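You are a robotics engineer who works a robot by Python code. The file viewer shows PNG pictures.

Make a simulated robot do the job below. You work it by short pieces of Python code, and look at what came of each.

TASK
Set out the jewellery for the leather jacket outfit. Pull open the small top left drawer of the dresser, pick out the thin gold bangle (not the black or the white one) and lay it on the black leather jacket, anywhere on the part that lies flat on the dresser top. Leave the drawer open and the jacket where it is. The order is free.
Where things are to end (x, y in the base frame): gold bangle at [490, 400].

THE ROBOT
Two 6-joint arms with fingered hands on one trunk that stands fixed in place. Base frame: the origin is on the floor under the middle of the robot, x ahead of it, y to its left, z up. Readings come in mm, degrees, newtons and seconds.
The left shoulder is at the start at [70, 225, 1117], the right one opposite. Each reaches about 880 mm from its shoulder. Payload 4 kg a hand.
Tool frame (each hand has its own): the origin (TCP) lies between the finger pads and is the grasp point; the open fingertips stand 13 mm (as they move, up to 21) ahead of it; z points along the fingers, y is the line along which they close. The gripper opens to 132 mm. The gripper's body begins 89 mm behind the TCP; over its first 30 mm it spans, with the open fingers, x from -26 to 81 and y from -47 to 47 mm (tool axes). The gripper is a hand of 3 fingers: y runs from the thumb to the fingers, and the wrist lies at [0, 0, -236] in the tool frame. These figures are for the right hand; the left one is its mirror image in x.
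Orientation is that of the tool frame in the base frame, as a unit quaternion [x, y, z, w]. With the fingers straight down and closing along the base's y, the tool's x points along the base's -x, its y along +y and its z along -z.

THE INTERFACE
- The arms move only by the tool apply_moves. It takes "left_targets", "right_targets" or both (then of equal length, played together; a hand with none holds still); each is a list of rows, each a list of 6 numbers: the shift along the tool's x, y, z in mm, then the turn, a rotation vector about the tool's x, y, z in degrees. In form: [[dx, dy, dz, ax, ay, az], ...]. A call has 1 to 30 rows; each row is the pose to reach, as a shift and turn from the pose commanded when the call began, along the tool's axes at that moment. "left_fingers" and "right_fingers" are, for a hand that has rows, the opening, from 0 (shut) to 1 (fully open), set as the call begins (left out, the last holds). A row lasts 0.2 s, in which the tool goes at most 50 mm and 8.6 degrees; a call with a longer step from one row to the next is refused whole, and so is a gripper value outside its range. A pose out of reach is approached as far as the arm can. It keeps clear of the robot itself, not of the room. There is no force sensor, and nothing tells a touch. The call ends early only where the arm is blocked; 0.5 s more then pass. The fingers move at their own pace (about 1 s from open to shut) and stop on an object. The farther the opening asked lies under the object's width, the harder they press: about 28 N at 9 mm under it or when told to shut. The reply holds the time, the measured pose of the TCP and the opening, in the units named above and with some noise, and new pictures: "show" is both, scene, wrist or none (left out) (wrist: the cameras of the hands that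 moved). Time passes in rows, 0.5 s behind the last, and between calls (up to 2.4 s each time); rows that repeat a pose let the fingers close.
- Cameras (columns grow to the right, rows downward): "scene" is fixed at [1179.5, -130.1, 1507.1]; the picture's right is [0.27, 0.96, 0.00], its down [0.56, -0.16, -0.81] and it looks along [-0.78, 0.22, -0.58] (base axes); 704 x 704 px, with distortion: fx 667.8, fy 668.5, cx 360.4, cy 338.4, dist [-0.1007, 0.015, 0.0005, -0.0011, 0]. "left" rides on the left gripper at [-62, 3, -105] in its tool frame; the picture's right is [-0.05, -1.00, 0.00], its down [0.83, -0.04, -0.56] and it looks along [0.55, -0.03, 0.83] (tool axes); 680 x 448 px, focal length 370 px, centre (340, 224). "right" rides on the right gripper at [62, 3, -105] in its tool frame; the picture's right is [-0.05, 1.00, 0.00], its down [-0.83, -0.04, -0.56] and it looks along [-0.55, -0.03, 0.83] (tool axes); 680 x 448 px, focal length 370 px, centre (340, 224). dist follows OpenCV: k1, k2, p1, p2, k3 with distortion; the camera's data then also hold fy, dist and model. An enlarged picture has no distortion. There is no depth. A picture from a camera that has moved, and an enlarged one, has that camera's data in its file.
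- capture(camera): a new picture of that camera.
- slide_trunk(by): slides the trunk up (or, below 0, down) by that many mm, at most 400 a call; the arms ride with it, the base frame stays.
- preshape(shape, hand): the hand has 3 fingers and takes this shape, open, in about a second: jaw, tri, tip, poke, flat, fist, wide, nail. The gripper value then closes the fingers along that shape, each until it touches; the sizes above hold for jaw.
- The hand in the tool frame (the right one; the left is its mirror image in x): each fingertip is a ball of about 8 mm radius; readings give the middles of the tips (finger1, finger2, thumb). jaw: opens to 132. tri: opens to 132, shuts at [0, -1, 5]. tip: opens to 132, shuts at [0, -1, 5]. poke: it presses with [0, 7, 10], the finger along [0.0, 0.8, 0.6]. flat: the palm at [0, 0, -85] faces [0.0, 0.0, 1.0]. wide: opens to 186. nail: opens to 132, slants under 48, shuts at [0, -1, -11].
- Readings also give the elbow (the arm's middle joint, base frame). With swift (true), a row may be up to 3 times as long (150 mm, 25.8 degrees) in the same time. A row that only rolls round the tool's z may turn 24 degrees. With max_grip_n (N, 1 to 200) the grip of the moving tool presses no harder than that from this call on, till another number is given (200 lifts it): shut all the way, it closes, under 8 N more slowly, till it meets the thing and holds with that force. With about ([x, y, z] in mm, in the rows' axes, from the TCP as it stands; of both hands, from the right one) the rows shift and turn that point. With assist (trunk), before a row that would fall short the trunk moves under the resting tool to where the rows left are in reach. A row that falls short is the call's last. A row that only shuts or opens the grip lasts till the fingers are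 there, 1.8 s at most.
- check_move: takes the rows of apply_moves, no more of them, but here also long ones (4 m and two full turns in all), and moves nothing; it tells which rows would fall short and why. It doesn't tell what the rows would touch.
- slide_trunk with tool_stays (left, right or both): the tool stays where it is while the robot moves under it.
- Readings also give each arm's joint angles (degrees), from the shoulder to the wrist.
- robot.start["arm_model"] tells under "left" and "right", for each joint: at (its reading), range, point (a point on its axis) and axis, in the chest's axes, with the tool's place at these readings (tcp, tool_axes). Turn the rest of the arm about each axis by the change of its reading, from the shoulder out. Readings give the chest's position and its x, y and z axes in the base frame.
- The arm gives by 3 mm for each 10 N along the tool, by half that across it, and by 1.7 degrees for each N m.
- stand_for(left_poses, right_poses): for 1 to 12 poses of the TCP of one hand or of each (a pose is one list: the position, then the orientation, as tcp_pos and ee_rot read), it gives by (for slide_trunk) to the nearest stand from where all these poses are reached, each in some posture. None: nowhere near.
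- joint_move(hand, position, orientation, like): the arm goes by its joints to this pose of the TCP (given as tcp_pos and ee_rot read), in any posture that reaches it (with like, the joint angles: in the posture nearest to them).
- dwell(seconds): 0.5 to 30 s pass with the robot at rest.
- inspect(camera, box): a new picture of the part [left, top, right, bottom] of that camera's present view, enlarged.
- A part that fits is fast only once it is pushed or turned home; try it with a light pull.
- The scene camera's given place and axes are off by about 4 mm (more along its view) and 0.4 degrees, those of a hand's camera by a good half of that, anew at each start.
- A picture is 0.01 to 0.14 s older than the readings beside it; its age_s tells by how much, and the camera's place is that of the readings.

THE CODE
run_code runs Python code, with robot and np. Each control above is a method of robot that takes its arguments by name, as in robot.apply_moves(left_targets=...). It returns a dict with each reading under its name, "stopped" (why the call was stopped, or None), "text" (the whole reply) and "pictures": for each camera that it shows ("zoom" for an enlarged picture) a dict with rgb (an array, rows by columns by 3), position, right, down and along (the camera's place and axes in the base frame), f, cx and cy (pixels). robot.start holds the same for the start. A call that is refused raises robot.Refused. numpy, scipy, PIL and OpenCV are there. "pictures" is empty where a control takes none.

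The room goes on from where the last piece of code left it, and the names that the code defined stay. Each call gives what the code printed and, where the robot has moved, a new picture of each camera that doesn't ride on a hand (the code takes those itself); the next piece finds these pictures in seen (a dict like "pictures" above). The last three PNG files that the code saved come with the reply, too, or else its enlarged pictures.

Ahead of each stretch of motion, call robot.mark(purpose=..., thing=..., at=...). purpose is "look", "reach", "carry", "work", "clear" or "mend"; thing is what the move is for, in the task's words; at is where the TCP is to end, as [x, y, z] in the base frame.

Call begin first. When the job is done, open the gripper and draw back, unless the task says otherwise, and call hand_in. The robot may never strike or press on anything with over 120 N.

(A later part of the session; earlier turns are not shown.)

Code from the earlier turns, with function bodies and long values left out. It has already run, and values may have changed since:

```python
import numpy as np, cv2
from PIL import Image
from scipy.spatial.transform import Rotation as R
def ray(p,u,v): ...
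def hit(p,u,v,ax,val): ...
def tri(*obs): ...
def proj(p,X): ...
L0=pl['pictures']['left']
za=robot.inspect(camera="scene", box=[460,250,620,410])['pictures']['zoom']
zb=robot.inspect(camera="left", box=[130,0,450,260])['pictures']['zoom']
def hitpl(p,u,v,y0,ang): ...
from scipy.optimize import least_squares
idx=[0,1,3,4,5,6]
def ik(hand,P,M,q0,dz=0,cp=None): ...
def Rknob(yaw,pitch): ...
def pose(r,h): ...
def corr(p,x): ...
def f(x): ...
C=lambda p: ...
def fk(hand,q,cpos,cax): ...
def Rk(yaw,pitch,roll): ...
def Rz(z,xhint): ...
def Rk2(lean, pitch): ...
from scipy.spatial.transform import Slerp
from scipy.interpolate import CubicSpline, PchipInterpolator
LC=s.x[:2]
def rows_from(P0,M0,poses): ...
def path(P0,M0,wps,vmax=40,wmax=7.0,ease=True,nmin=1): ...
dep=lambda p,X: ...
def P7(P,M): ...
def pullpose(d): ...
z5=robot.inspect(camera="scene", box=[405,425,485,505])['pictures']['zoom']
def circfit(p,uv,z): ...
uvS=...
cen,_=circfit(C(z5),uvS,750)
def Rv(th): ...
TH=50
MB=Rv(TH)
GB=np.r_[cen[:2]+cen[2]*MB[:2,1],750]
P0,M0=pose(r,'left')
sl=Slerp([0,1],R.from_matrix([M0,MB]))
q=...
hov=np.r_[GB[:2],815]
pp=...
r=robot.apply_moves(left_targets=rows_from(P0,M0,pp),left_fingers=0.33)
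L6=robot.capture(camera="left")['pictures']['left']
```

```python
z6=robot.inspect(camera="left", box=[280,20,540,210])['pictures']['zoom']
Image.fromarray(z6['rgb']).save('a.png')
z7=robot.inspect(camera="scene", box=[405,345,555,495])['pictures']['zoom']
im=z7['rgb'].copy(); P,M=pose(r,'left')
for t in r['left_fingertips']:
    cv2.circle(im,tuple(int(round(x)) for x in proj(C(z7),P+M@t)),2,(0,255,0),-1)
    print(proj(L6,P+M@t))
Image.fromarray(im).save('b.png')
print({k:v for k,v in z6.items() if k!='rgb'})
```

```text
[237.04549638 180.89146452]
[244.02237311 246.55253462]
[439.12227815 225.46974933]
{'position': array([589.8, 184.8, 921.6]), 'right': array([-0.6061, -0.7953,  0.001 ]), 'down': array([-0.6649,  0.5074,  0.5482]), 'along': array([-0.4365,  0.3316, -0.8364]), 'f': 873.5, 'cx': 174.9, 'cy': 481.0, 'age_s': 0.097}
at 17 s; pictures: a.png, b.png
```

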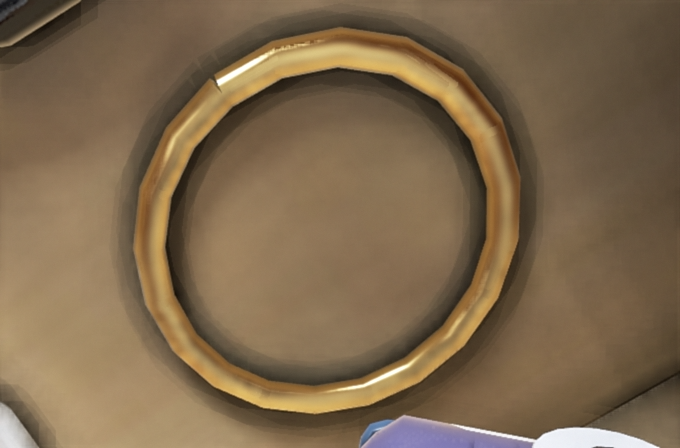

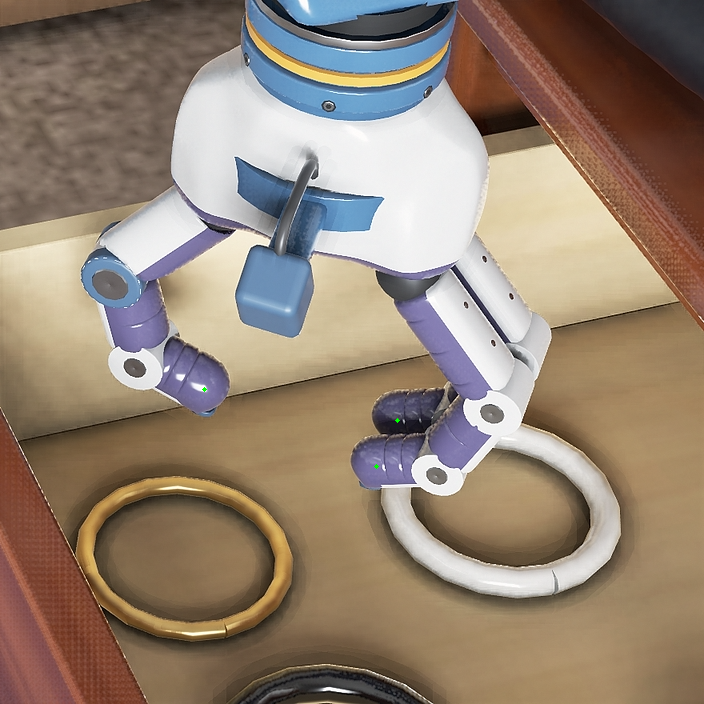

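```python
uvL=[(340,47),(281,57),(219,88),(180,138),(157,190),(150,245),(160,300),(186,345),(222,378),(268,394),(320,397),(370,388),(420,362),(460,325),(488,280),(502,230),(503,180),(487,130),(452,88),(400,58)]
for z in (750,755,760,765,770):
    print(z,circfit(C(z5),uvS,z)[0].round(1),circfit(z6,uvL,z)[0].round(1),np.abs(circfit(z6,uvL,z)[1]).max().round(2))
print('seam',tri((C(z5),424,486),(z6,218,86)))
print('seam',tri((C(z7),226,629),(z6,218,86)))
# wall foot line and corner
for z in (750,755,760,765):
    print(z,hit(C(z5),36,131,2,z).round(1),hit(C(z5),660,2,2,z).round(1),hit(L6,140,412,2,z).round(1),hit(L6,615,146,2,z).round(1))
```

```text
750 [521.  197.8  33.2] [527.5 194.7  35.1] 0.7
755 [525.3 195.7  32.9] [529.3 194.4  34.1] 0.68
760 [529.7 193.5  32.7] [531.1 194.1  33. ] 0.66
765 [534.  191.4  32.5] [532.9 193.8  32. ] 0.64
770 [538.4 189.2  32.3] [534.7 193.5  31. ] 0.62
seam (array([565.26031504, 193.63822433, 762.50478731]), [0.4504607419992887, 0.45046074199941477])
seam (array([565.29515774, 193.68248424, 762.55900792]), [0.39613951844470485, 0.3961395184448507])
750 [452.9 163.5 750. ] [453.9 289.8 750. ] [452.6 497.6 750. ] [455.1 118.8 750. ]
755 [457.7 161.6 755. ] [458.6 287.  755. ] [456.6 488.5 755. ] [459.  120.7 755. ]
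760 [462.5 159.6 760. ] [463.4 284.3 760. ] [460.6 479.4 760. ] [463.  122.7 760. ]
765 [467.3 157.7 765. ] [468.2 281.5 765. ] [464.6 470.3 765. ] [466.9 124.6 765. ]
at 17 s; pictures: none, as the robot has not moved
```

```python
RC=np.array([531.5,193.8,761.7])
GB=np.r_[RC[:2]+31.7*MB[:2,1],755.0]
P0,M0=pose(r,'left')
pp=[(np.r_[P0[:2]+(GB[:2]-P0[:2])*s,z],MB) for s,z in ((.45,803),(.9,785),(1,771),(1,762),(1,757.5),(1,755))]
robot.mark(purpose="reach",thing="thin gold bangle",at=GB.round().tolist())
r=robot.apply_moves(left_targets=rows_from(P0,M0,pp),left_fingers=0.135)
print(GB,r['left_tcp_pos'],r['left_ee_rot'],R.from_matrix(MB).as_quat(),r['left_finger_gap'],r['left_fingertips'],r['stopped'])
L7=robot.capture(camera="left")['pictures']['left']
Image.fromarray(L7['rgb']).save('a.png')
z7=robot.inspect(camera="scene", box=[415,415,515,515])['pictures']['zoom']
Image.fromarray(z7['rgb']).save('b.png')
z8=robot.inspect(camera="left", box=[240,150,440,280])['pictures']['zoom']
Image.fromarray(z8['rgb']).save('c.png')
```

```text
[551.87636723 218.08360885 755.        ] [552.8, 218.7, 753.8] [0.34, 0.94, 0.002, -0.001] [0.34202014 0.93969262 0.         0.        ] 16.9 [[-12.1, 16.6, -11.5], [12.1, 15.7, -10.8], [0.1, -17.9, -11.9]] None
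at 18 s; pictures: scene, a.png, b.png, c.png
```

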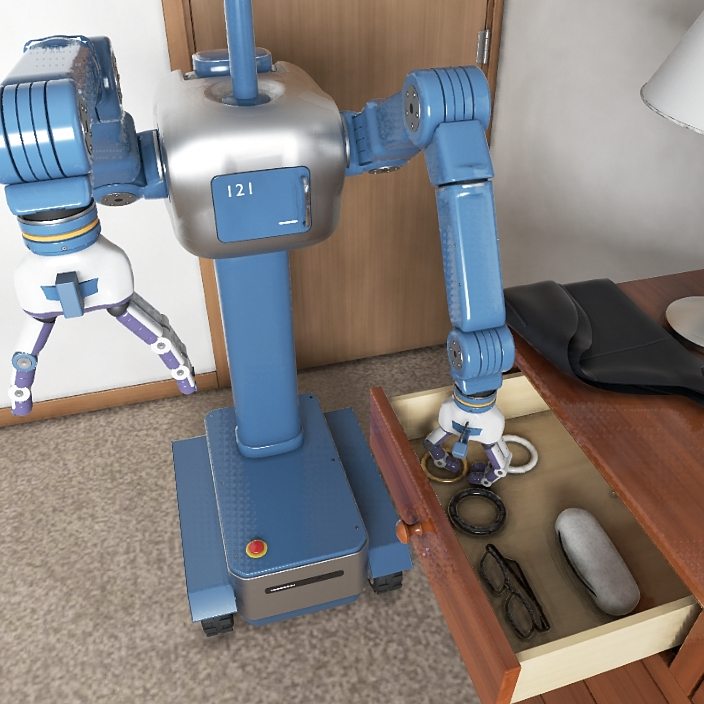

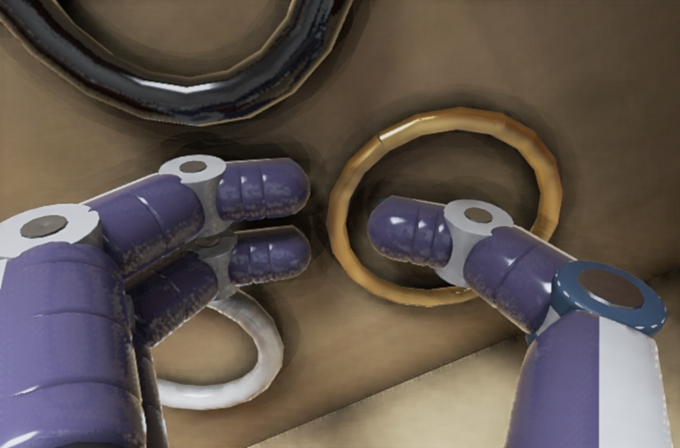

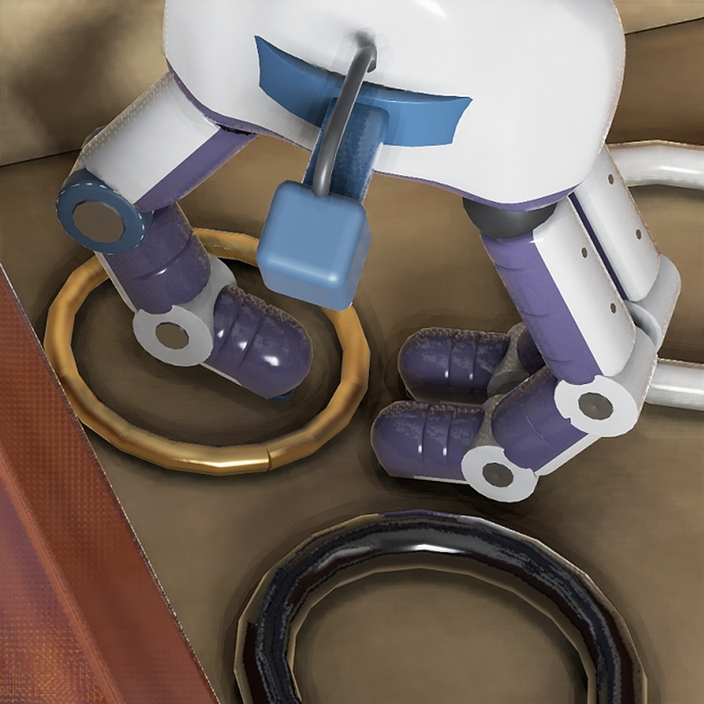

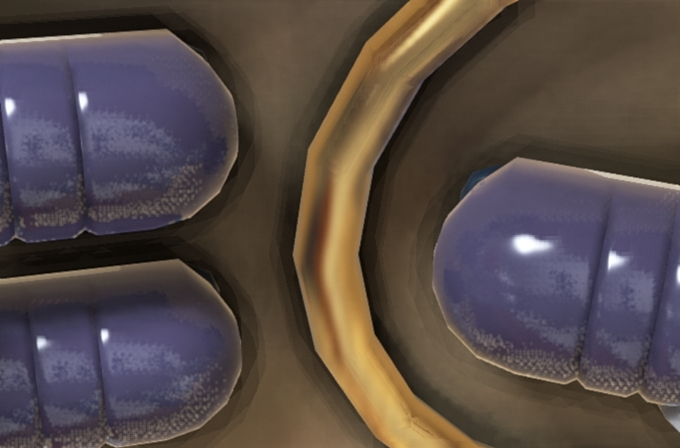

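```python
z9=robot.inspect(camera="left", box=[310,90,590,320])['pictures']['zoom']
Image.fromarray(z9['rgb']).save('a.png')
uv7=[(462,119),(420,123),(382,141),(354,172),(340,205),(339,235),(352,264),(374,286),(403,296),(440,297),(548,225),(550,195),(541,160),(515,132)]
for z in (756,758,760,762,764):
    print(z,circfit(z6,uvL,z)[0].round(1),circfit(L7,uv7,z)[0].round(1),np.abs(circfit(L7,uv7,z)[1]).max().round(2))
print('seam',tri((z6,218,86),(L7,381,139)), tri((C(z7),269,460),(L7,381,139)))
P,M=pose(r,'left')
for t in r['left_fingertips']: print((P+M@t).round(1),proj(C(z7),P+M@t).round(),proj(z8,P+M@t).round())
print('tips',tri((C(z7),410,439),(z8,140,130)),tri((C(z7),436,366),(z8,160,350)),tri((C(z7),275,357),(z8,540,268)))
print('nail',tri((C(z7),283,398),(z8,478,182)))
```

```text
756 [529.6 194.4  33.9] [529.8 193.6  34.4] 0.67
758 [530.4 194.2  33.5] [531.2 193.3  33.8] 0.66
760 [531.1 194.1  33. ] [532.7 193.1  33.1] 0.64
762 [531.8 194.   32.6] [534.1 192.8  32.4] 0.63
764 [532.5 193.9  32.2] [535.6 192.5  31.7] 0.62
seam (array([563.67968896, 194.6369688 , 750.88589918]), [0.07277092596726736, 0.07277092596743548]) (array([568.88834979, 191.98970244, 765.83311352]), [0.5927433855239952, 0.5927433855239275])
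[572.7 223.7 765.3] [416. 444.] [141. 146.]
[553.5 238.5 764.7] [441. 368.] [161. 368.]
[541.3 205.  765.6] [277. 357.] [534. 286.]
tips (array([575.60046551, 220.36911564, 770.70273068]), [0.12936910066409377, 0.12936910066403018]) (array([557.67115827, 234.38445301, 770.0127241 ]), [0.5568737101762444, 0.556873710176428]) (array([546.74997632, 201.73084934, 772.02012696]), [0.1769475450169563, 0.17694754501684448])
nail (array([552.00853584, 202.75463332, 764.16625134]), [0.8199283114638831, 0.8199283114638305])
at 18 s; pictures: a.png
```

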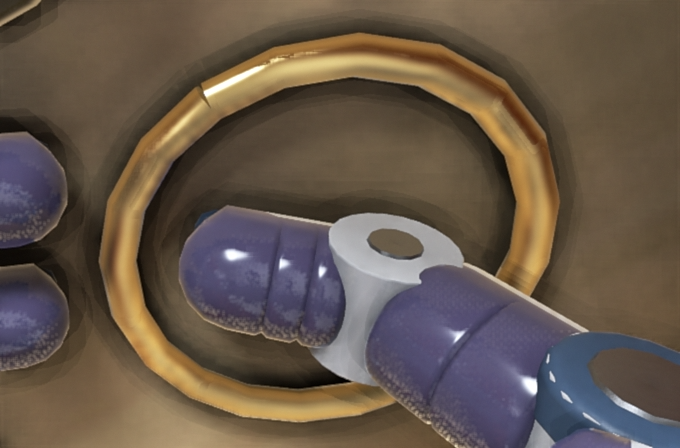

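```python
r=robot.apply_moves(left_targets=[[0,0,2,0,0,0]])
print(r['left_tcp_pos'],r['left_ee_rot'],r['left_finger_gap'],r['left_fingertips'],r['stopped'])
z10=robot.inspect(camera="left", box=[310,90,590,320])['pictures']['zoom']
Image.fromarray(z10['rgb']).save('a.png')
z11=robot.inspect(camera="scene", box=[415,415,515,515])['pictures']['zoom']
Image.fromarray(z11['rgb']).save('b.png')
```

```text
[552.8, 219.2, 753.5] [0.34, 0.94, 0.001, 0.0] 17.8 [[-12.1, 16.6, -11.5], [11.3, 16.6, -10.5], [0.1, -17.9, -11.9]] None
at 19 s; pictures: scene, a.png, b.png
```

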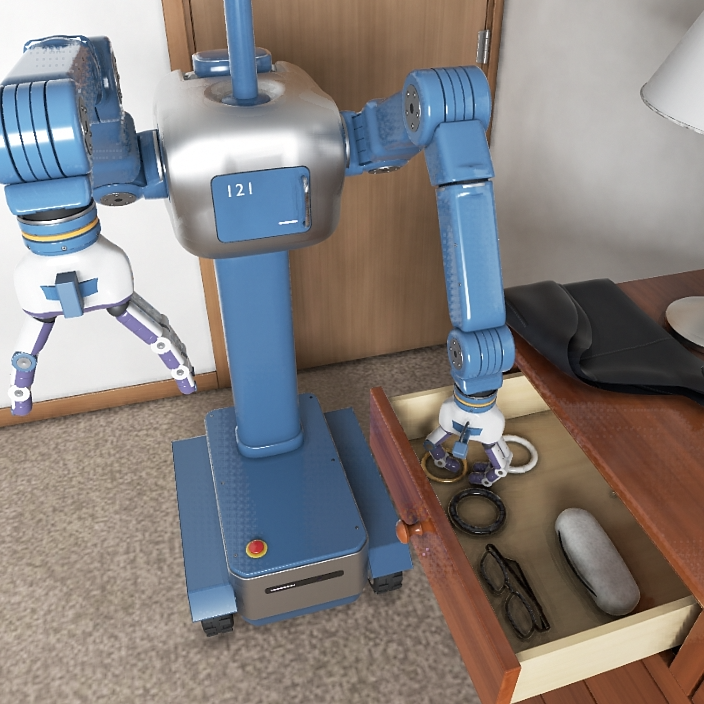

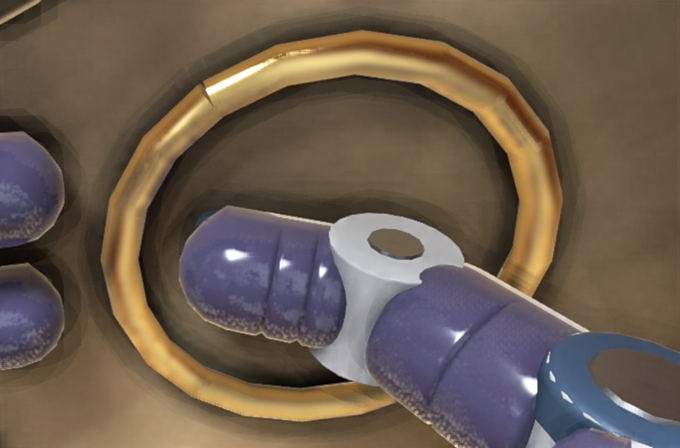

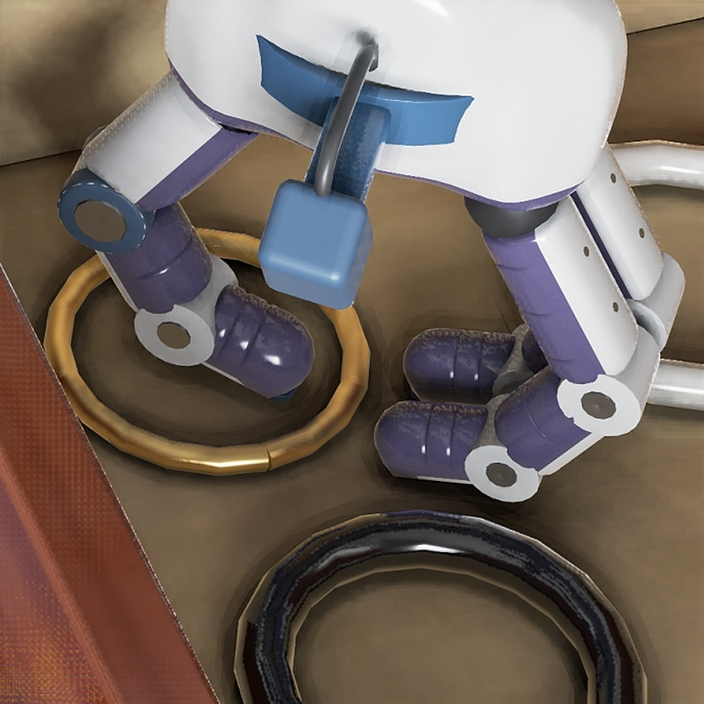

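```python
r=robot.apply_moves(left_targets=[[0,0,0,0,0,0]],left_fingers=0.0,max_grip_n=5)
print(r['t'],r['left_tcp_pos'],r['left_ee_rot'],r['left_finger_gap'],r['left_fingertips'],r['stopped'])
z10=robot.inspect(camera="left", box=[250,90,590,320])['pictures']['zoom']
Image.fromarray(z10['rgb']).save('a.png')
z11=robot.inspect(camera="scene", box=[415,415,515,515])['pictures']['zoom']
Image.fromarray(z11['rgb']).save('b.png')
```

```text
19.5 [551.9, 219.7, 751.6] [0.34, 0.94, 0.002, 0.001] 7.7 [[-12.4, 9.2, -11.2], [12.4, 9.8, -10.8], [0.8, -11.9, -12.4]] None
at 20 s; pictures: scene, a.png, b.png
```

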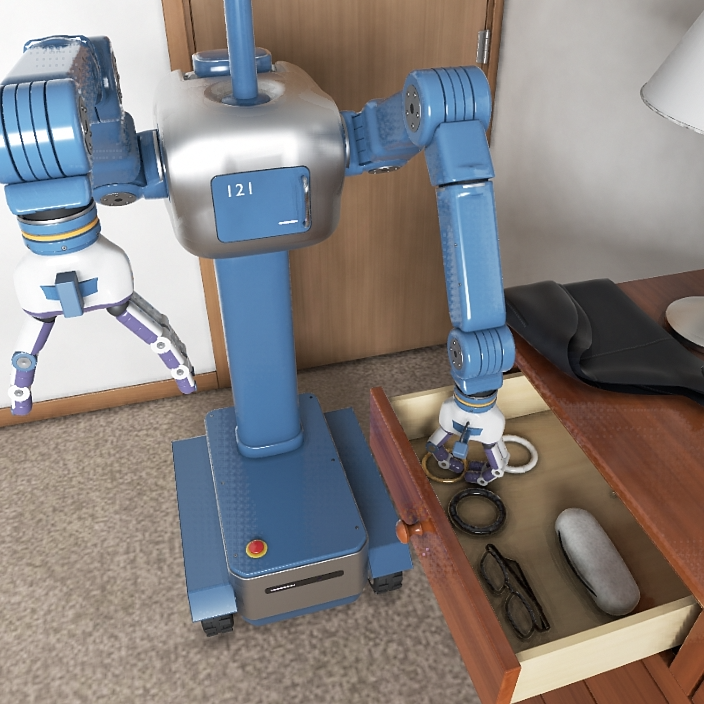

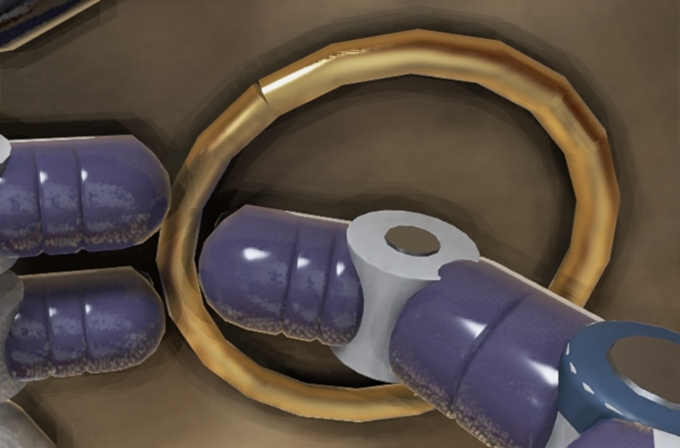

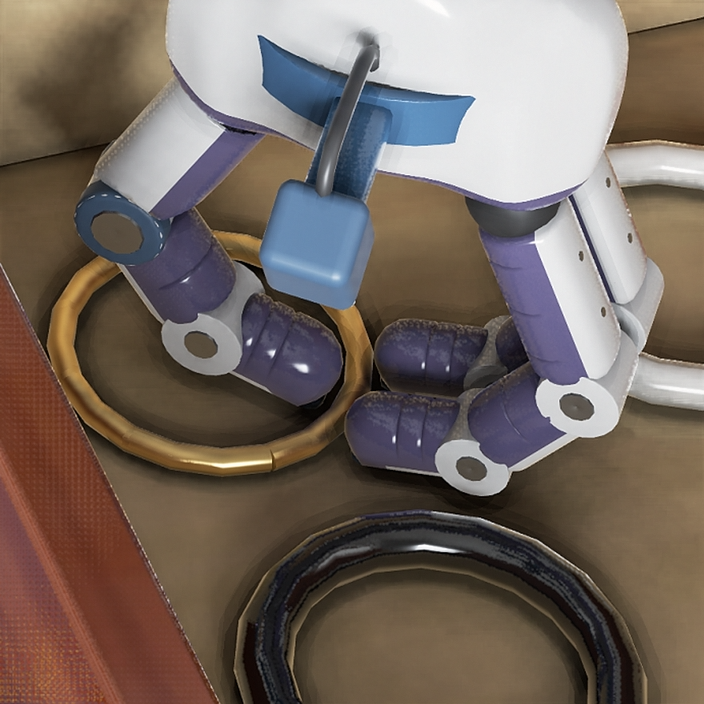

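```python
zj=robot.inspect(camera="scene", box=[490,260,704,420])['pictures']['zoom']
def drawring(im,p,c,rad,col):
    pts=np.array([proj(p,np.array(c)+rad*np.array([np.cos(a),np.sin(a),0])) for a in np.linspace(0,2*np.pi,40)])
    cv2.polylines(im,[pts.round().astype(np.int32)],True,col,1)
def bright(im): return (255*(im/255.)**0.5).astype(np.uint8)
im=bright(zj['rgb']).copy()
drawring(im,C(zj),[490,400,925],35,(255,0,0)); drawring(im,C(zj),[490,400,945],35,(0,255,0))
Image.fromarray(im).save('a.png')
im=bright(L0['rgb']).copy()
drawring(im,L0,[490,400,925],35,(255,0,0)); drawring(im,L0,[490,400,945],35,(0,255,0))
Image.fromarray(cv2.resize(im[:230,100:440],None,fx=2.5,fy=2.5,interpolation=cv2.INTER_CUBIC)).save('b.png')
z10=robot.inspect(camera="left", box=[280,170,400,260])['pictures']['zoom']
Image.fromarray(z10['rgb']).save('c.png')
```

```text
at 20 s; pictures: a.png, b.png, c.png
```

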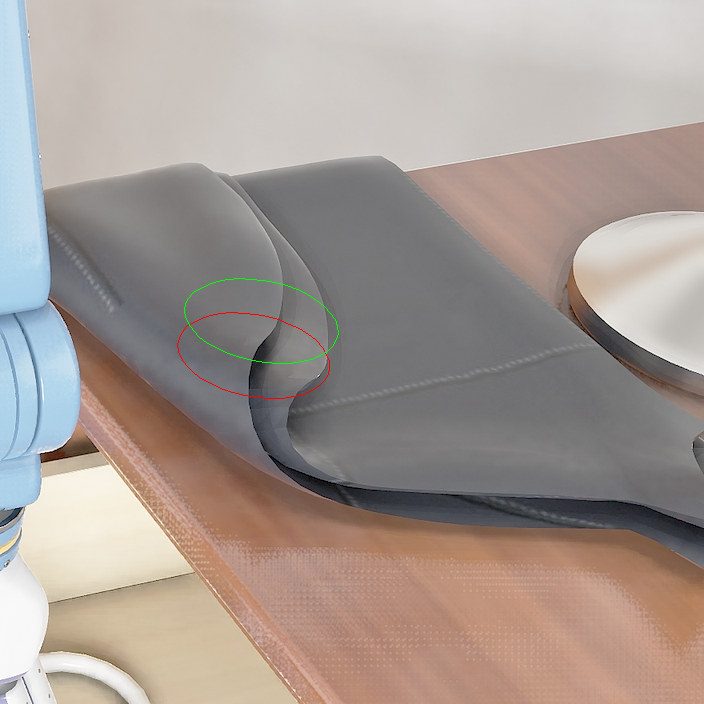

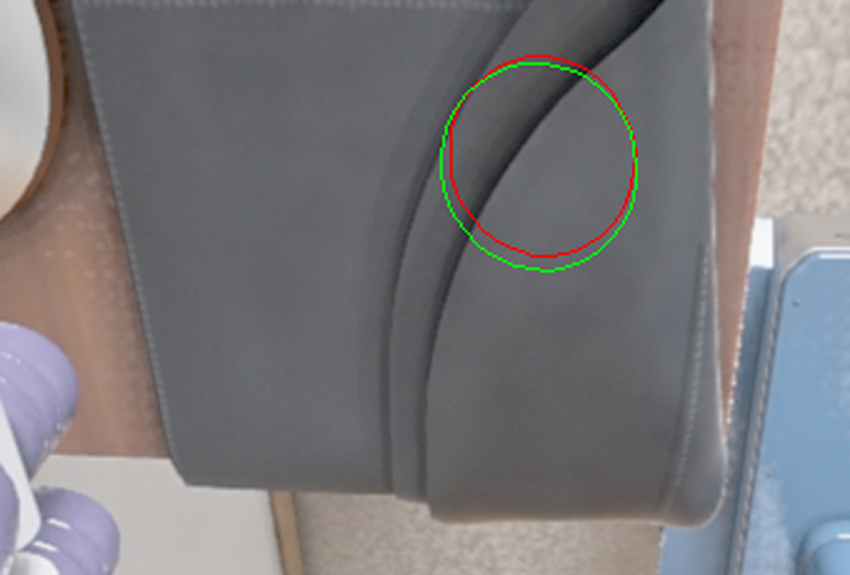

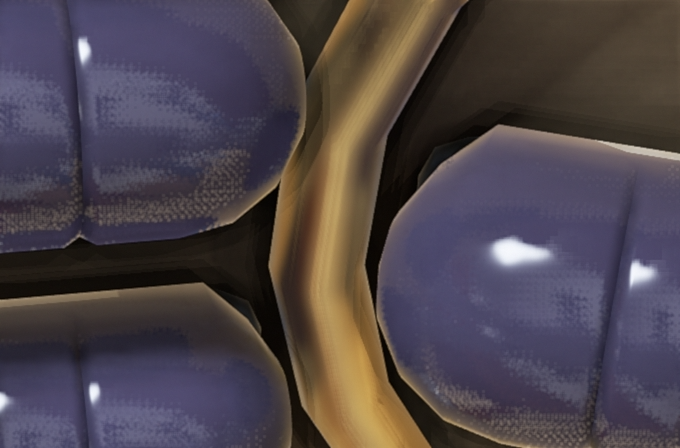

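```python
robot.mark(purpose="carry",thing="thin gold bangle",at=[512,390,960])
r=robot.apply_moves(left_targets=[[0,0,-d,0,0,0] for d in (3,9,17,25,33,41)])
print(r['t'],r['left_tcp_pos'],r['left_ee_rot'],r['left_finger_gap'],r['left_fingertips'],r['stopped'])
L8=robot.capture(camera="left")['pictures']['left']
Image.fromarray(L8['rgb']).save('a.png')
z11=robot.inspect(camera="scene", box=[410,395,520,505])['pictures']['zoom']
Image.fromarray(z11['rgb']).save('b.png')
```

```text
21.3 [552.0, 219.4, 791.4] [0.34, 0.94, 0.002, -0.001] 2.1 [[-12.0, 7.7, -11.0], [11.8, 7.8, -11.1], [0.0, -11.2, -12.3]] None
at 21 s; pictures: scene, a.png, b.png
```

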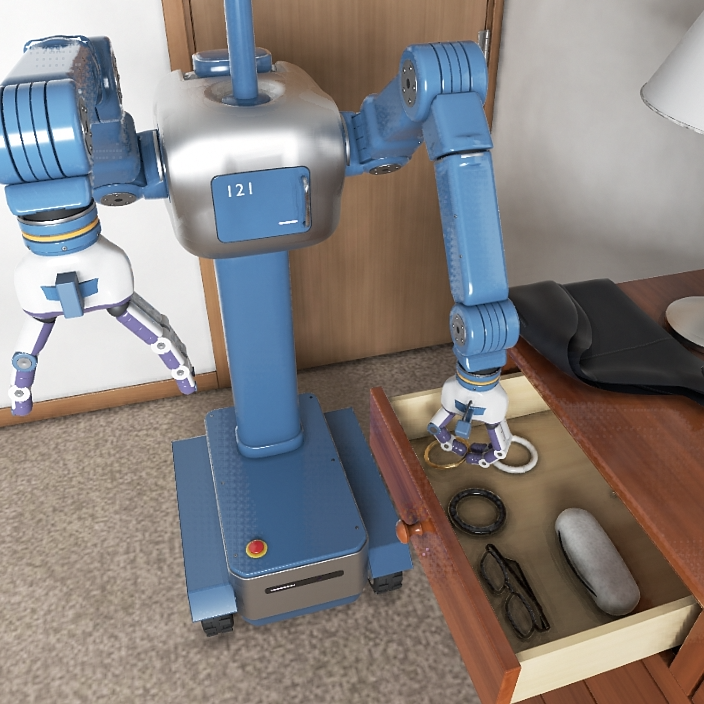

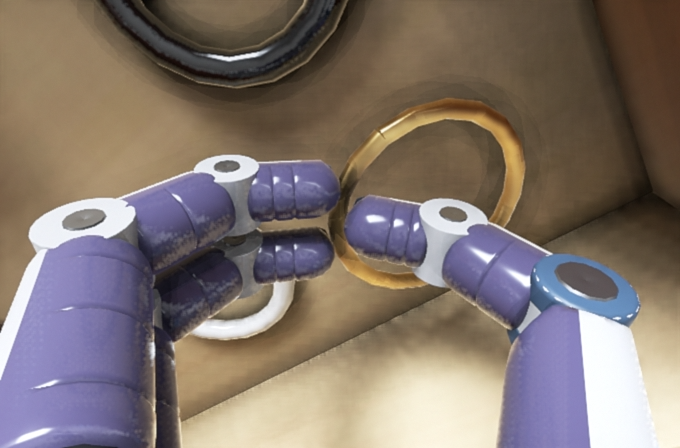

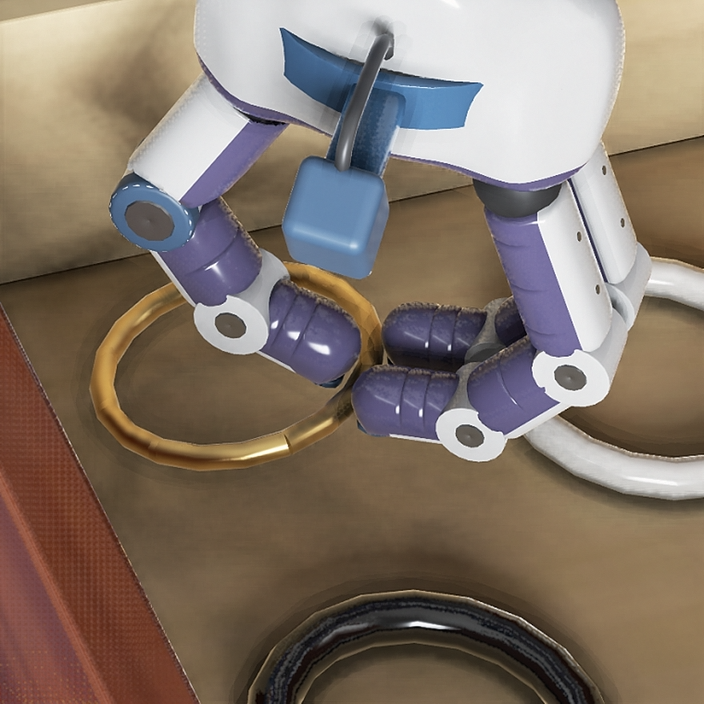

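```python
def ringfit(obs,x0,rad=32.7):
    def model(x):
        n=np.array([x[3],x[4],1.]);n/=np.linalg.norm(n)
        a=np.cross([0,1,0],n);a/=np.linalg.norm(a);b=np.cross(n,a)
        t=np.linspace(0,2*np.pi,721)
        return x[:3]+rad*(np.outer(np.cos(t),a)+np.outer(np.sin(t),b)),n
    rays=[ray(p,u,v) for p,uv in obs for u,v in uv]
    def f(x):
        X,_=model(x); out=[]
        for o,d in rays:
            w=X-o; w=w-np.outer(w@d,d); dd=np.linalg.norm(w,axis=1); i=dd.argmin()
            tg=X[(i+1)%720]-X[(i-1)%720]; nn=np.cross(tg,d); nn/=np.linalg.norm(nn)
            cw=(x[:3]-X[i])@nn
            out.append(w[i]@nn*np.sign(cw))
        return out
    s=least_squares(f,x0,diff_step=None,x_scale=[1,1,1,.03,.03]); X,n=model(s.x)
    return s.x[:3],n,X,np.abs(s.fun).max()
uv8=[(381,137),(420,116),(455,108),(490,118),(510,145),(515,175),(505,210),(355,168),(340,205),(345,255),(370,277),(400,281)]
uv11=[(288,442),(240,454),(190,455),(140,438),(108,412),(103,375),(118,338),(160,303),(300,272),(345,293),(370,325),(330,418)]
c,n,X,e=ringfit([(L8,uv8),(C(z11),uv11)],[533,196,785,-.3,-.3])
P,M=pose(r,'left')
print(c,n,np.degrees(np.arccos(n[2])),X[:,2].min(),X[:,2].max(),e,'tool',M.T@(c-P),M.T@n)
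c,n,X,e=ringfit([(L8,uv8)],[533,196,785,-.3,-.3])
print(c,n,np.degrees(np.arccos(n[2])),X[:,2].min(),X[:,2].max(),e,'tool',M.T@(c-P),M.T@n)
```

```text
[532.31417637 195.34305508 789.38446712] [-0.18191269 -0.23828138  0.95400721] 17.44460998122223 779.5815835561731 799.1873506788003 1.1103395278078914 tool [ -0.26507242 -31.089843     1.91885966] [-0.00951559 -0.29657614 -0.9549618 ]
[532.56785239 195.72580749 788.36068897] [-0.18504762 -0.24647312  0.95131928] 17.951215806820674 778.2823903983951 798.438987551011 0.3232751780300812 tool [ -0.21852259 -30.63653243   2.94419632] [-0.01235505 -0.30488612 -0.95230867]
at 21 s; pictures: none, as the robot has not moved
```

```python
L9=robot.capture(camera="left")['pictures']['left']
Image.fromarray(np.vstack([L8['rgb'][70:310,280:560],L9['rgb'][70:310,280:560]])).save('a.png')
def match(pa,uva,pb,uvb):
    uvb=np.array(uvb,float); t=np.arange(len(uvb)); tt=np.linspace(0,len(uvb)-1,300); dense=PchipInterpolator(t,uvb)(tt)
    out=[]
    for u,v in uva:
        res=[tri((pa,u,v),(pb,*w)) for w in dense]
        i=int(np.argmin([x[1][0] for x in res])); out.append(np.r_[res[i][0],res[i][1][0]])
    return np.array(out).round(1)
tb=lambda L:[(100+u/2.5,v/2.5) for u,v in L]
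top=tb([(660,2),(600,55),(540,115),(490,190),(455,270),(435,340),(428,420),(430,510)])
print(match(L0,top,C(zj),[(205,165),(245,200),(270,240),(281,280),(278,320),(262,345),(250,375),(250,420),(268,455)]))
sec=tb([(530,2),(490,55),(445,130),(415,210),(398,290),(391,380),(394,490)])
print(match(L0,sec,C(zj),[(225,174),(265,215),(300,260),(322,305),(328,345),(320,378),(295,395),(287,420),(300,455),(335,480)]))
print('seam',tri((L0,131,1),(C(zj),590,346)))
print('stitch end',tri((zb,500,168),(C(za),292,335)))
print([hit(L0,u,v,2,925).round() for u,v in tb([(75,2),(170,460),(712,2),(722,450)])])
```

```text
[[5.466e+02 3.639e+02 1.003e+03 0.000e+00]
 [5.253e+02 3.796e+02 9.149e+02 0.000e+00]
 [4.997e+02 4.031e+02 8.829e+02 1.000e-01]
 [4.648e+02 4.263e+02 8.614e+02 0.000e+00]
 [4.539e+02 4.311e+02 9.472e+02 1.000e-01]
 [4.268e+02 4.396e+02 9.496e+02 1.000e-01]
 [3.928e+02 4.442e+02 9.504e+02 1.000e-01]
 [3.472e+02 4.494e+02 9.418e+02 3.300e+00]]
[[5.397e+02 4.067e+02 8.938e+02 0.000e+00]
 [5.196e+02 4.241e+02 8.738e+02 1.000e-01]
 [4.862e+02 4.475e+02 8.464e+02 1.000e-01]
 [4.557e+02 4.597e+02 8.659e+02 0.000e+00]
 [4.408e+02 4.561e+02 9.335e+02 0.000e+00]
 [4.027e+02 4.615e+02 9.344e+02 1.000e-01]
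 [3.493e+02 4.648e+02 9.332e+02 3.000e-01]]
seam (array([532.60494372, 558.51433266, 926.90059177]), [2.314245684426689, 2.3142456844266355])
stitch end (array([468.63317168, 337.00822649, 949.98534187]), [0.2839722089534072, 0.2839722089534624])
[array([534., 562., 925.]), array([355., 567., 925.]), array([544., 342., 925.]), array([372., 317., 925.])]
at 21 s; pictures: a.png
```

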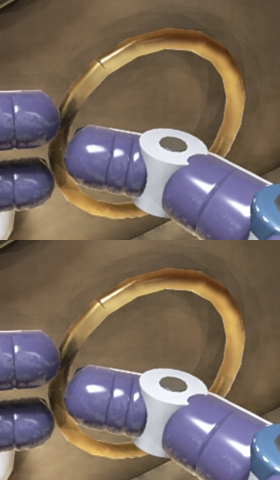

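```python
P0,M0=pose(r,'left')
hov=np.array([514,382,1002.])
pp=path(P0,M0,[(np.array([550,223,880.]),Rv(40)),(np.array([540,268,985.]),Rv(20)),(np.array([522,345,1012.]),Rv(3)),(hov,Rv(-3))],vmax=28)
q=r['left_joint angles']
for P,M in pp:
    q,e,pt=ik('left',P,M,q); print(P.round(),q[idx].round(),round(e,1),'elbow',pt[3].round(),'wrist-shade',round(np.linalg.norm(pt[5][:2]-LC)-184),pt[5].round())
print(robot.check_move(left_targets=rows_from(P0,M0,pp+[(hov-[0,0,45],Rv(-3))]))['text'])
```

```text
[552. 220. 807.] [131.  -1.  98.   1. -32.  48.] 0.0 elbow [ 359.  218. 1298.] wrist-shade 259 [ 552.  219. 1044.]
[551. 220. 835.] [135.  -1.  99.   1. -35.  45.] 0.0 elbow [ 346.  219. 1316.] wrist-shade 258 [ 551.  220. 1072.]
[551. 222. 863.] [138.  -1. 100.   1. -38.  42.] 0.0 elbow [ 332.  221. 1332.] wrist-shade 256 [ 551.  222. 1099.]
[550. 224. 890.] [142.  -0. 100.   0. -41.  38.] 0.0 elbow [ 319.  224. 1346.] wrist-shade 254 [ 550.  224. 1126.]
[548. 231. 919.] [146.   1. 100.  -1. -45.  34.] 0.0 elbow [ 303.  232. 1360.] wrist-shade 247 [ 548.  231. 1156.]
[546. 242. 948.] [149.   3. 100.  -4. -49.  29.] 0.0 elbow [ 288.  244. 1372.] wrist-shade 235 [ 546.  242. 1185.]
[543. 256. 972.] [152.   6.  99.  -7. -52.  25.] 0.0 elbow [ 274.  259. 1381.] wrist-shade 221 [ 543.  256. 1209.]
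[539. 272. 988.] [154.   9.  99. -10. -54.  20.] 0.0 elbow [ 264.  275. 1385.] wrist-shade 205 [ 539.  272. 1225.]
[ 533.  296. 1001.] [156.  13.  98. -14. -57.  15.] 0.0 elbow [ 252.  300. 1387.] wrist-shade 182 [ 533.  296. 1237.]
[ 527.  324. 1010.] [158.  19.  98. -20. -59.  10.] 0.0 elbow [ 239.  329. 1384.] wrist-shade 153 [ 527.  324. 1246.]
[ 521.  352. 1012.] [159.  24.  98. -26. -61.   6.] 0.0 elbow [ 229.  357. 1377.] wrist-shade 126 [ 521.  352. 1248.]
[ 516.  371. 1006.] [160.  28.  98. -30. -62.   3.] 0.0 elbow [ 223.  377. 1369.] wrist-shade 106 [ 516.  371. 1243.]
[ 514.  382. 1002.] [160.  30.  98. -32. -62.   1.] 0.0 elbow [ 221.  388. 1364.] wrist-shade 96 [ 514.  382. 1238.]
every row is in reach
left fingertips at the last pose, as now bent (base frame): [[522.0, 369.0, 968.0], [523.0, 393.0, 968.0], [503.0, 383.0, 969.0]]
at 21 s; pictures: scene
```

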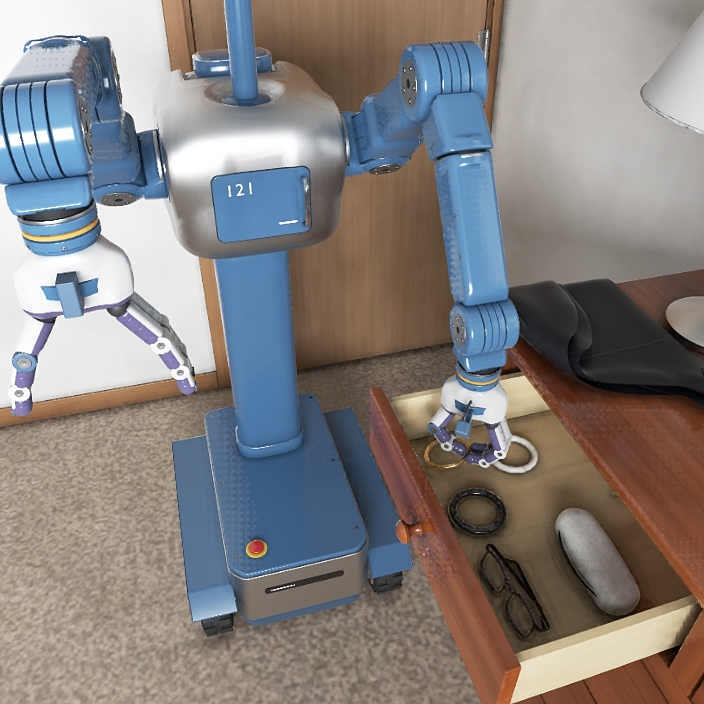

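```python
robot.mark(purpose="carry",thing="thin gold bangle",at=[514,390,955])
r=robot.apply_moves(left_targets=rows_from(P0,M0,pp))
print(r['t'],r['left_tcp_pos'],r['left_ee_rot'],r['left_finger_gap'],r['left_fingertips'],r['stopped'])
L10=robot.capture(camera="left")['pictures']['left']
Image.fromarray(bright(L10['rgb'])).save('a.png')
z12=robot.inspect(camera="scene", box=[490,240,650,400])['pictures']['zoom']
Image.fromarray(bright(z12['rgb'])).save('b.png')
```

```text
24.6 [514.3, 382.8, 1002.5] [0.726, 0.688, -0.002, 0.0] 0.4 [[-11.9, 6.7, -11.7], [11.8, 7.8, -11.1], [0.0, -10.9, -10.5]] None
at 25 s; pictures: scene, a.png, b.png
```

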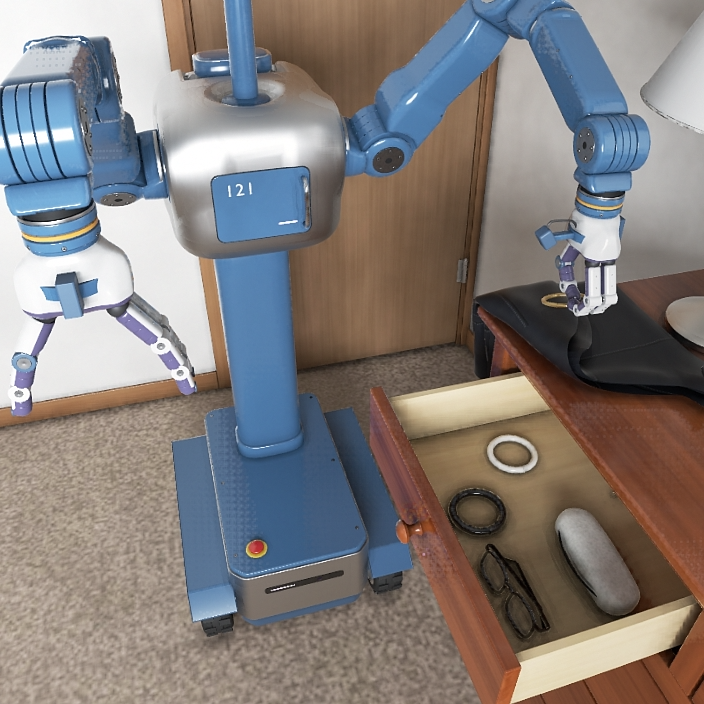

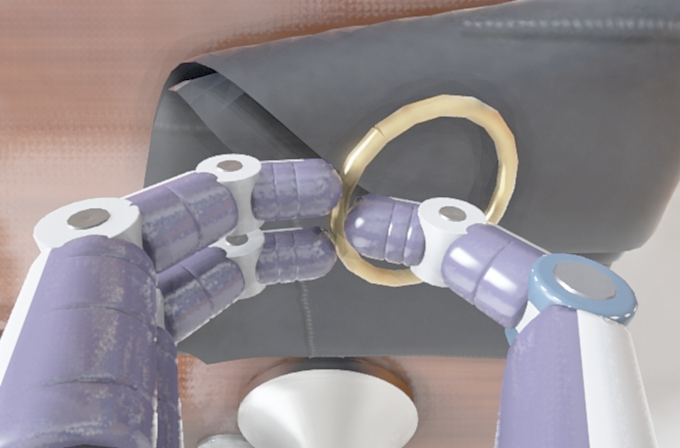

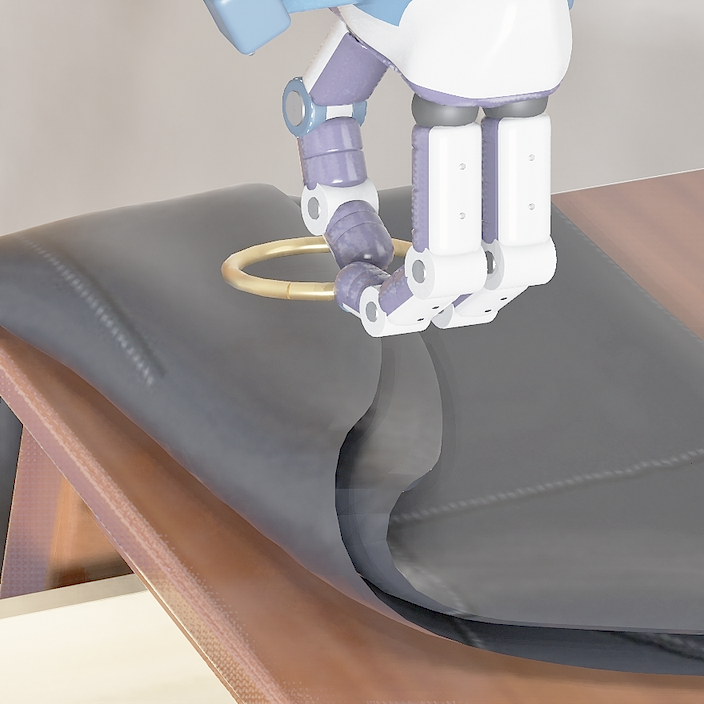

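```python
z13=robot.inspect(camera="left", box=[140,0,420,220])['pictures']['zoom']
z14=robot.inspect(camera="left", box=[380,0,680,270])['pictures']['zoom']
def st_(im):
    g=im.astype(float).mean(2); return np.clip((g-25)*4,0,255).astype(np.uint8)
Image.fromarray(st_(z13['rgb'])).save('a.png'); Image.fromarray(st_(z14['rgb'])).save('b.png')
eL=[(215,68),(250,95),(290,130),(330,165),(375,198),(580,251),(620,251)]
edgeS=[(357,575),(340,530),(335,470),(345,435),(372,405),(380,370),(378,340)]
print(match(L10,eL[:5],C(z12),edgeS))
print(match(L10,eL,L0,top))
print(match(L10,eL,C(zj),[(205,165),(245,200),(270,240),(281,280),(278,320),(262,345),(250,375),(250,420)]))
print('stitch end',tri((L10,463,26),(C(z12),152,382)),tri((L10,463,26),(zb,500,168)))
print('seam end',tri((L10,312,356),(C(zj),590,346)))
```

```text
[[5.647e+02 3.493e+02 9.512e+02 6.000e-01]
 [5.483e+02 3.549e+02 9.677e+02 0.000e+00]
 [5.347e+02 3.680e+02 9.679e+02 0.000e+00]
 [5.198e+02 3.855e+02 9.617e+02 0.000e+00]
 [4.998e+02 4.018e+02 9.613e+02 0.000e+00]]
[[5.514e+02 3.534e+02 9.731e+02 1.070e+01]
 [5.474e+02 3.592e+02 9.601e+02 3.500e+00]
 [5.362e+02 3.716e+02 9.576e+02 1.000e-01]
 [5.199e+02 3.894e+02 9.532e+02 1.000e-01]
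 [4.986e+02 4.077e+02 9.510e+02 1.000e-01]
 [3.827e+02 4.457e+02 9.443e+02 1.000e-01]
 [3.596e+02 4.468e+02 9.431e+02 1.000e-01]]
[[ 529.4  327.7 1062.8    0. ]
 [ 548.8  355.5  965.2    0. ]
 [ 535.   368.8  965.8    0. ]
 [ 517.4  347.7 1044.6    0. ]
 [ 507.3  363.3 1029.2    0. ]
 [ 398.7  430.6  963.7    0. ]
 [ 370.8  437.5  954.9    0. ]]
stitch end (array([468.6134362 , 334.14584789, 949.11961136]), [0.6236424437344514, 0.6236424437347239]) (array([465.7031619 , 335.72373091, 937.92809479]), [0.021454769412092577, 0.021454769411969474])
seam end (array([536.6989791 , 551.56759597, 931.63829482]), [0.8880105450056955, 0.8880105450058011])
at 25 s; pictures: a.png, b.png
```

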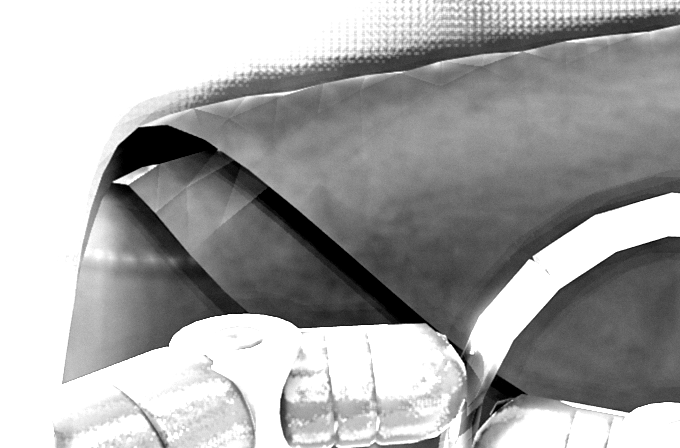

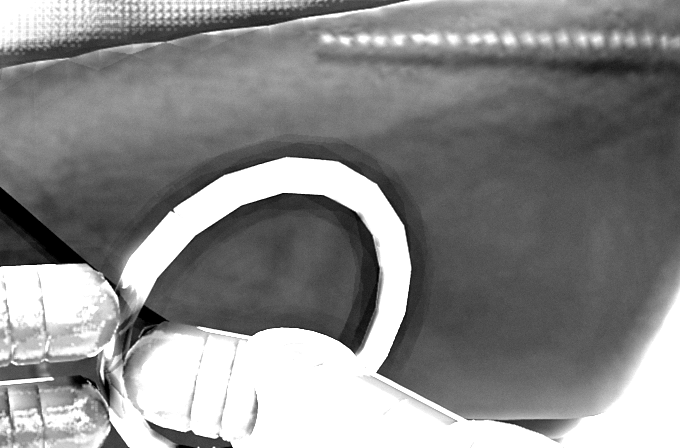

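```python
P0,M0=pose(r,'left'); MP=Rv(-3)
tgt=np.array([516,390,964.])
pp=[(np.r_[P0[:2]+(tgt[:2]-P0[:2])*s,z],MP) for s,z in ((.4,995),(.85,985),(1,976),(1,969),(1,964))]
r=robot.apply_moves(left_targets=rows_from(P0,M0,pp))
print(r['t'],r['left_tcp_pos'],r['left_ee_rot'],r['left_finger_gap'],r['left_fingertips'],r['stopped'])
L11=robot.capture(camera="left")['pictures']['left']
Image.fromarray(L11['rgb']).save('a.png')
z15=robot.inspect(camera="scene", box=[510,270,630,390])['pictures']['zoom']
Image.fromarray(bright(z15['rgb'])).save('b.png')
```

```text
26.6 [516.0, 388.3, 962.7] [0.727, 0.686, -0.002, 0.0] 0.4 [[-12.0, 6.8, -9.8], [12.4, 8.0, -9.8], [0.1, -9.7, -11.7]] None
at 27 s; pictures: scene, a.png, b.png
```

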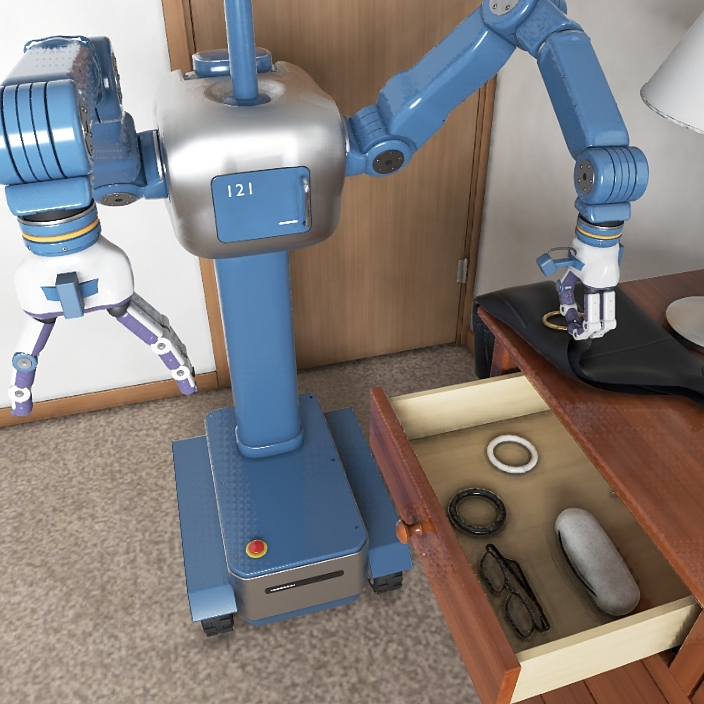

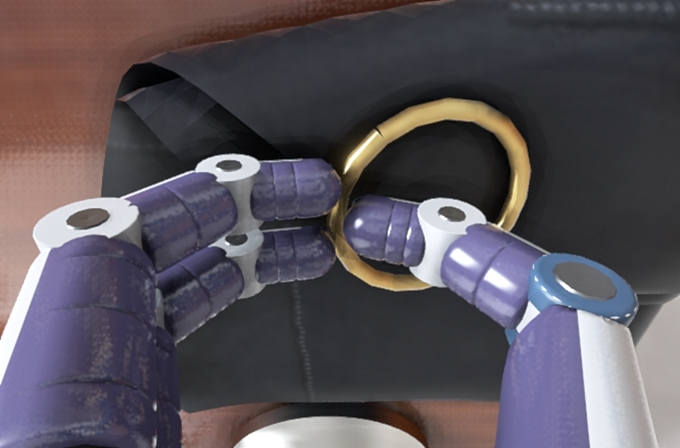

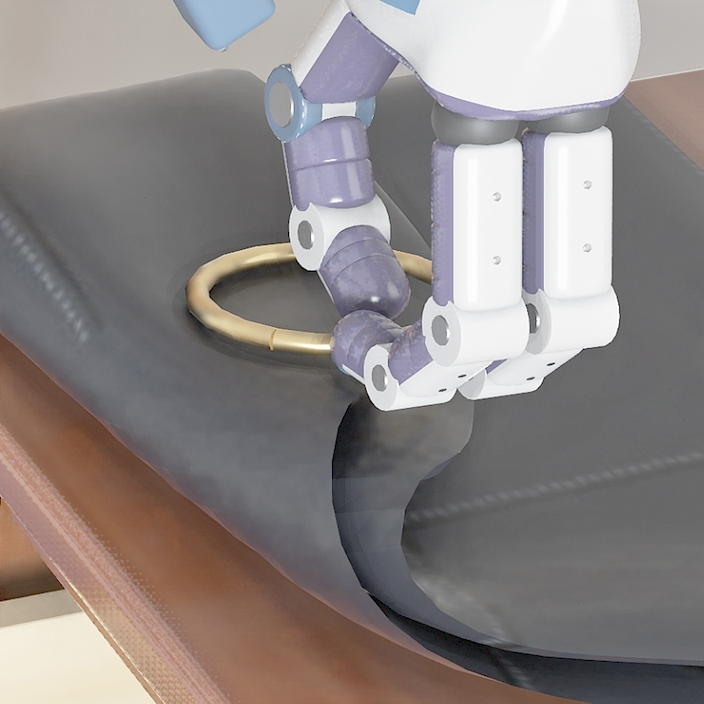

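```python
uv=[(381,136),(420,116),(455,108),(492,118),(513,143),(520,172),(510,210),(355,168),(340,205),(345,255),(370,278),(400,284)]
P,M=pose(r,'left')
c,n,X,e=ringfit([(L11,uv)],[484,390,962,-.25,0])
print(c,n,np.degrees(np.arccos(n[2])),X[X[:,2].argmin()],X[X[:,2].argmax()],e)
uvs=[(272,339),(235,327),(205,310),(198,293),(210,273),(245,258),(280,254),(415,265),(315,344)]
c,n,X,e=ringfit([(L11,uv),(C(z15),uvs)],[484,390,962,-.25,0])
print(c,n,np.degrees(np.arccos(n[2])),X[X[:,2].argmin()],X[X[:,2].argmax()],e)
print(match(L11,[(180,77),(215,103),(250,130),(280,152)],L10,[(195,62),(215,68),(250,95),(290,130),(330,165),(375,198)]))
print(match(L11,[(180,77),(215,103),(250,130),(280,152)],C(z12),edgeS))
print('stitch',tri((L11,510,7),(L10,463,26)),tri((L11,510,7),(C(z12),152,382)))
```

```text
[485.86758832 389.49259849 961.59216821] [-0.27699414 -0.0109075   0.9608097 ] 16.093688654351766 [454.46983072 388.35145284 952.52747824] [517.26534592 390.63374415 970.65685818] 0.4349682797242426
[486.05259343 390.04890329 961.63213623] [-0.24243689 -0.00808221  0.97013351] 14.038366429388613 [454.34975324 388.90772702 953.70007217] [517.75543363 391.19007956 969.56420028] 1.1201225493797
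[[559.4 347.8 961.6   0. ]
 [552.2 355.4 959.    0. ]
 [544.3 364.9 954.9   0. ]
 [537.7 377.3 942.7   0. ]]
[[5.648e+02 3.506e+02 9.486e+02 2.000e-01]
 [5.503e+02 3.539e+02 9.647e+02 0.000e+00]
 [5.413e+02 3.607e+02 9.668e+02 0.000e+00]
 [5.338e+02 3.678e+02 9.656e+02 0.000e+00]]
stitch (array([470.98553047, 333.19652742, 954.40564351]), [0.9949746369950371, 0.9949746369950523]) (array([469.89793622, 332.52794173, 950.51437467]), [0.038730144420439254, 0.03873014442043752])
at 27 s; pictures: none, as the robot has not moved
```

```python
r=robot.apply_moves(left_targets=[[0,0,4.5,0,0,0],[0,0,8,0,0,0]])
print(r['t'],r['left_tcp_pos'],r['left_ee_rot'],r['left_finger_gap'],r['left_fingertips'],r['stopped'])
L12=robot.capture(camera="left")['pictures']['left']
Image.fromarray(L12['rgb']).save('a.png')
z15=robot.inspect(camera="scene", box=[510,270,630,390])['pictures']['zoom']
Image.fromarray(bright(z15['rgb'])).save('b.png')
```

```text
27.3 [515.2, 389.5, 956.1] [0.727, 0.686, -0.001, 0.0] 0.5 [[-12.0, 6.8, -9.8], [12.4, 8.0, -9.8], [0.1, -9.7, -11.7]] None
at 27 s; pictures: scene, a.png, b.png
```

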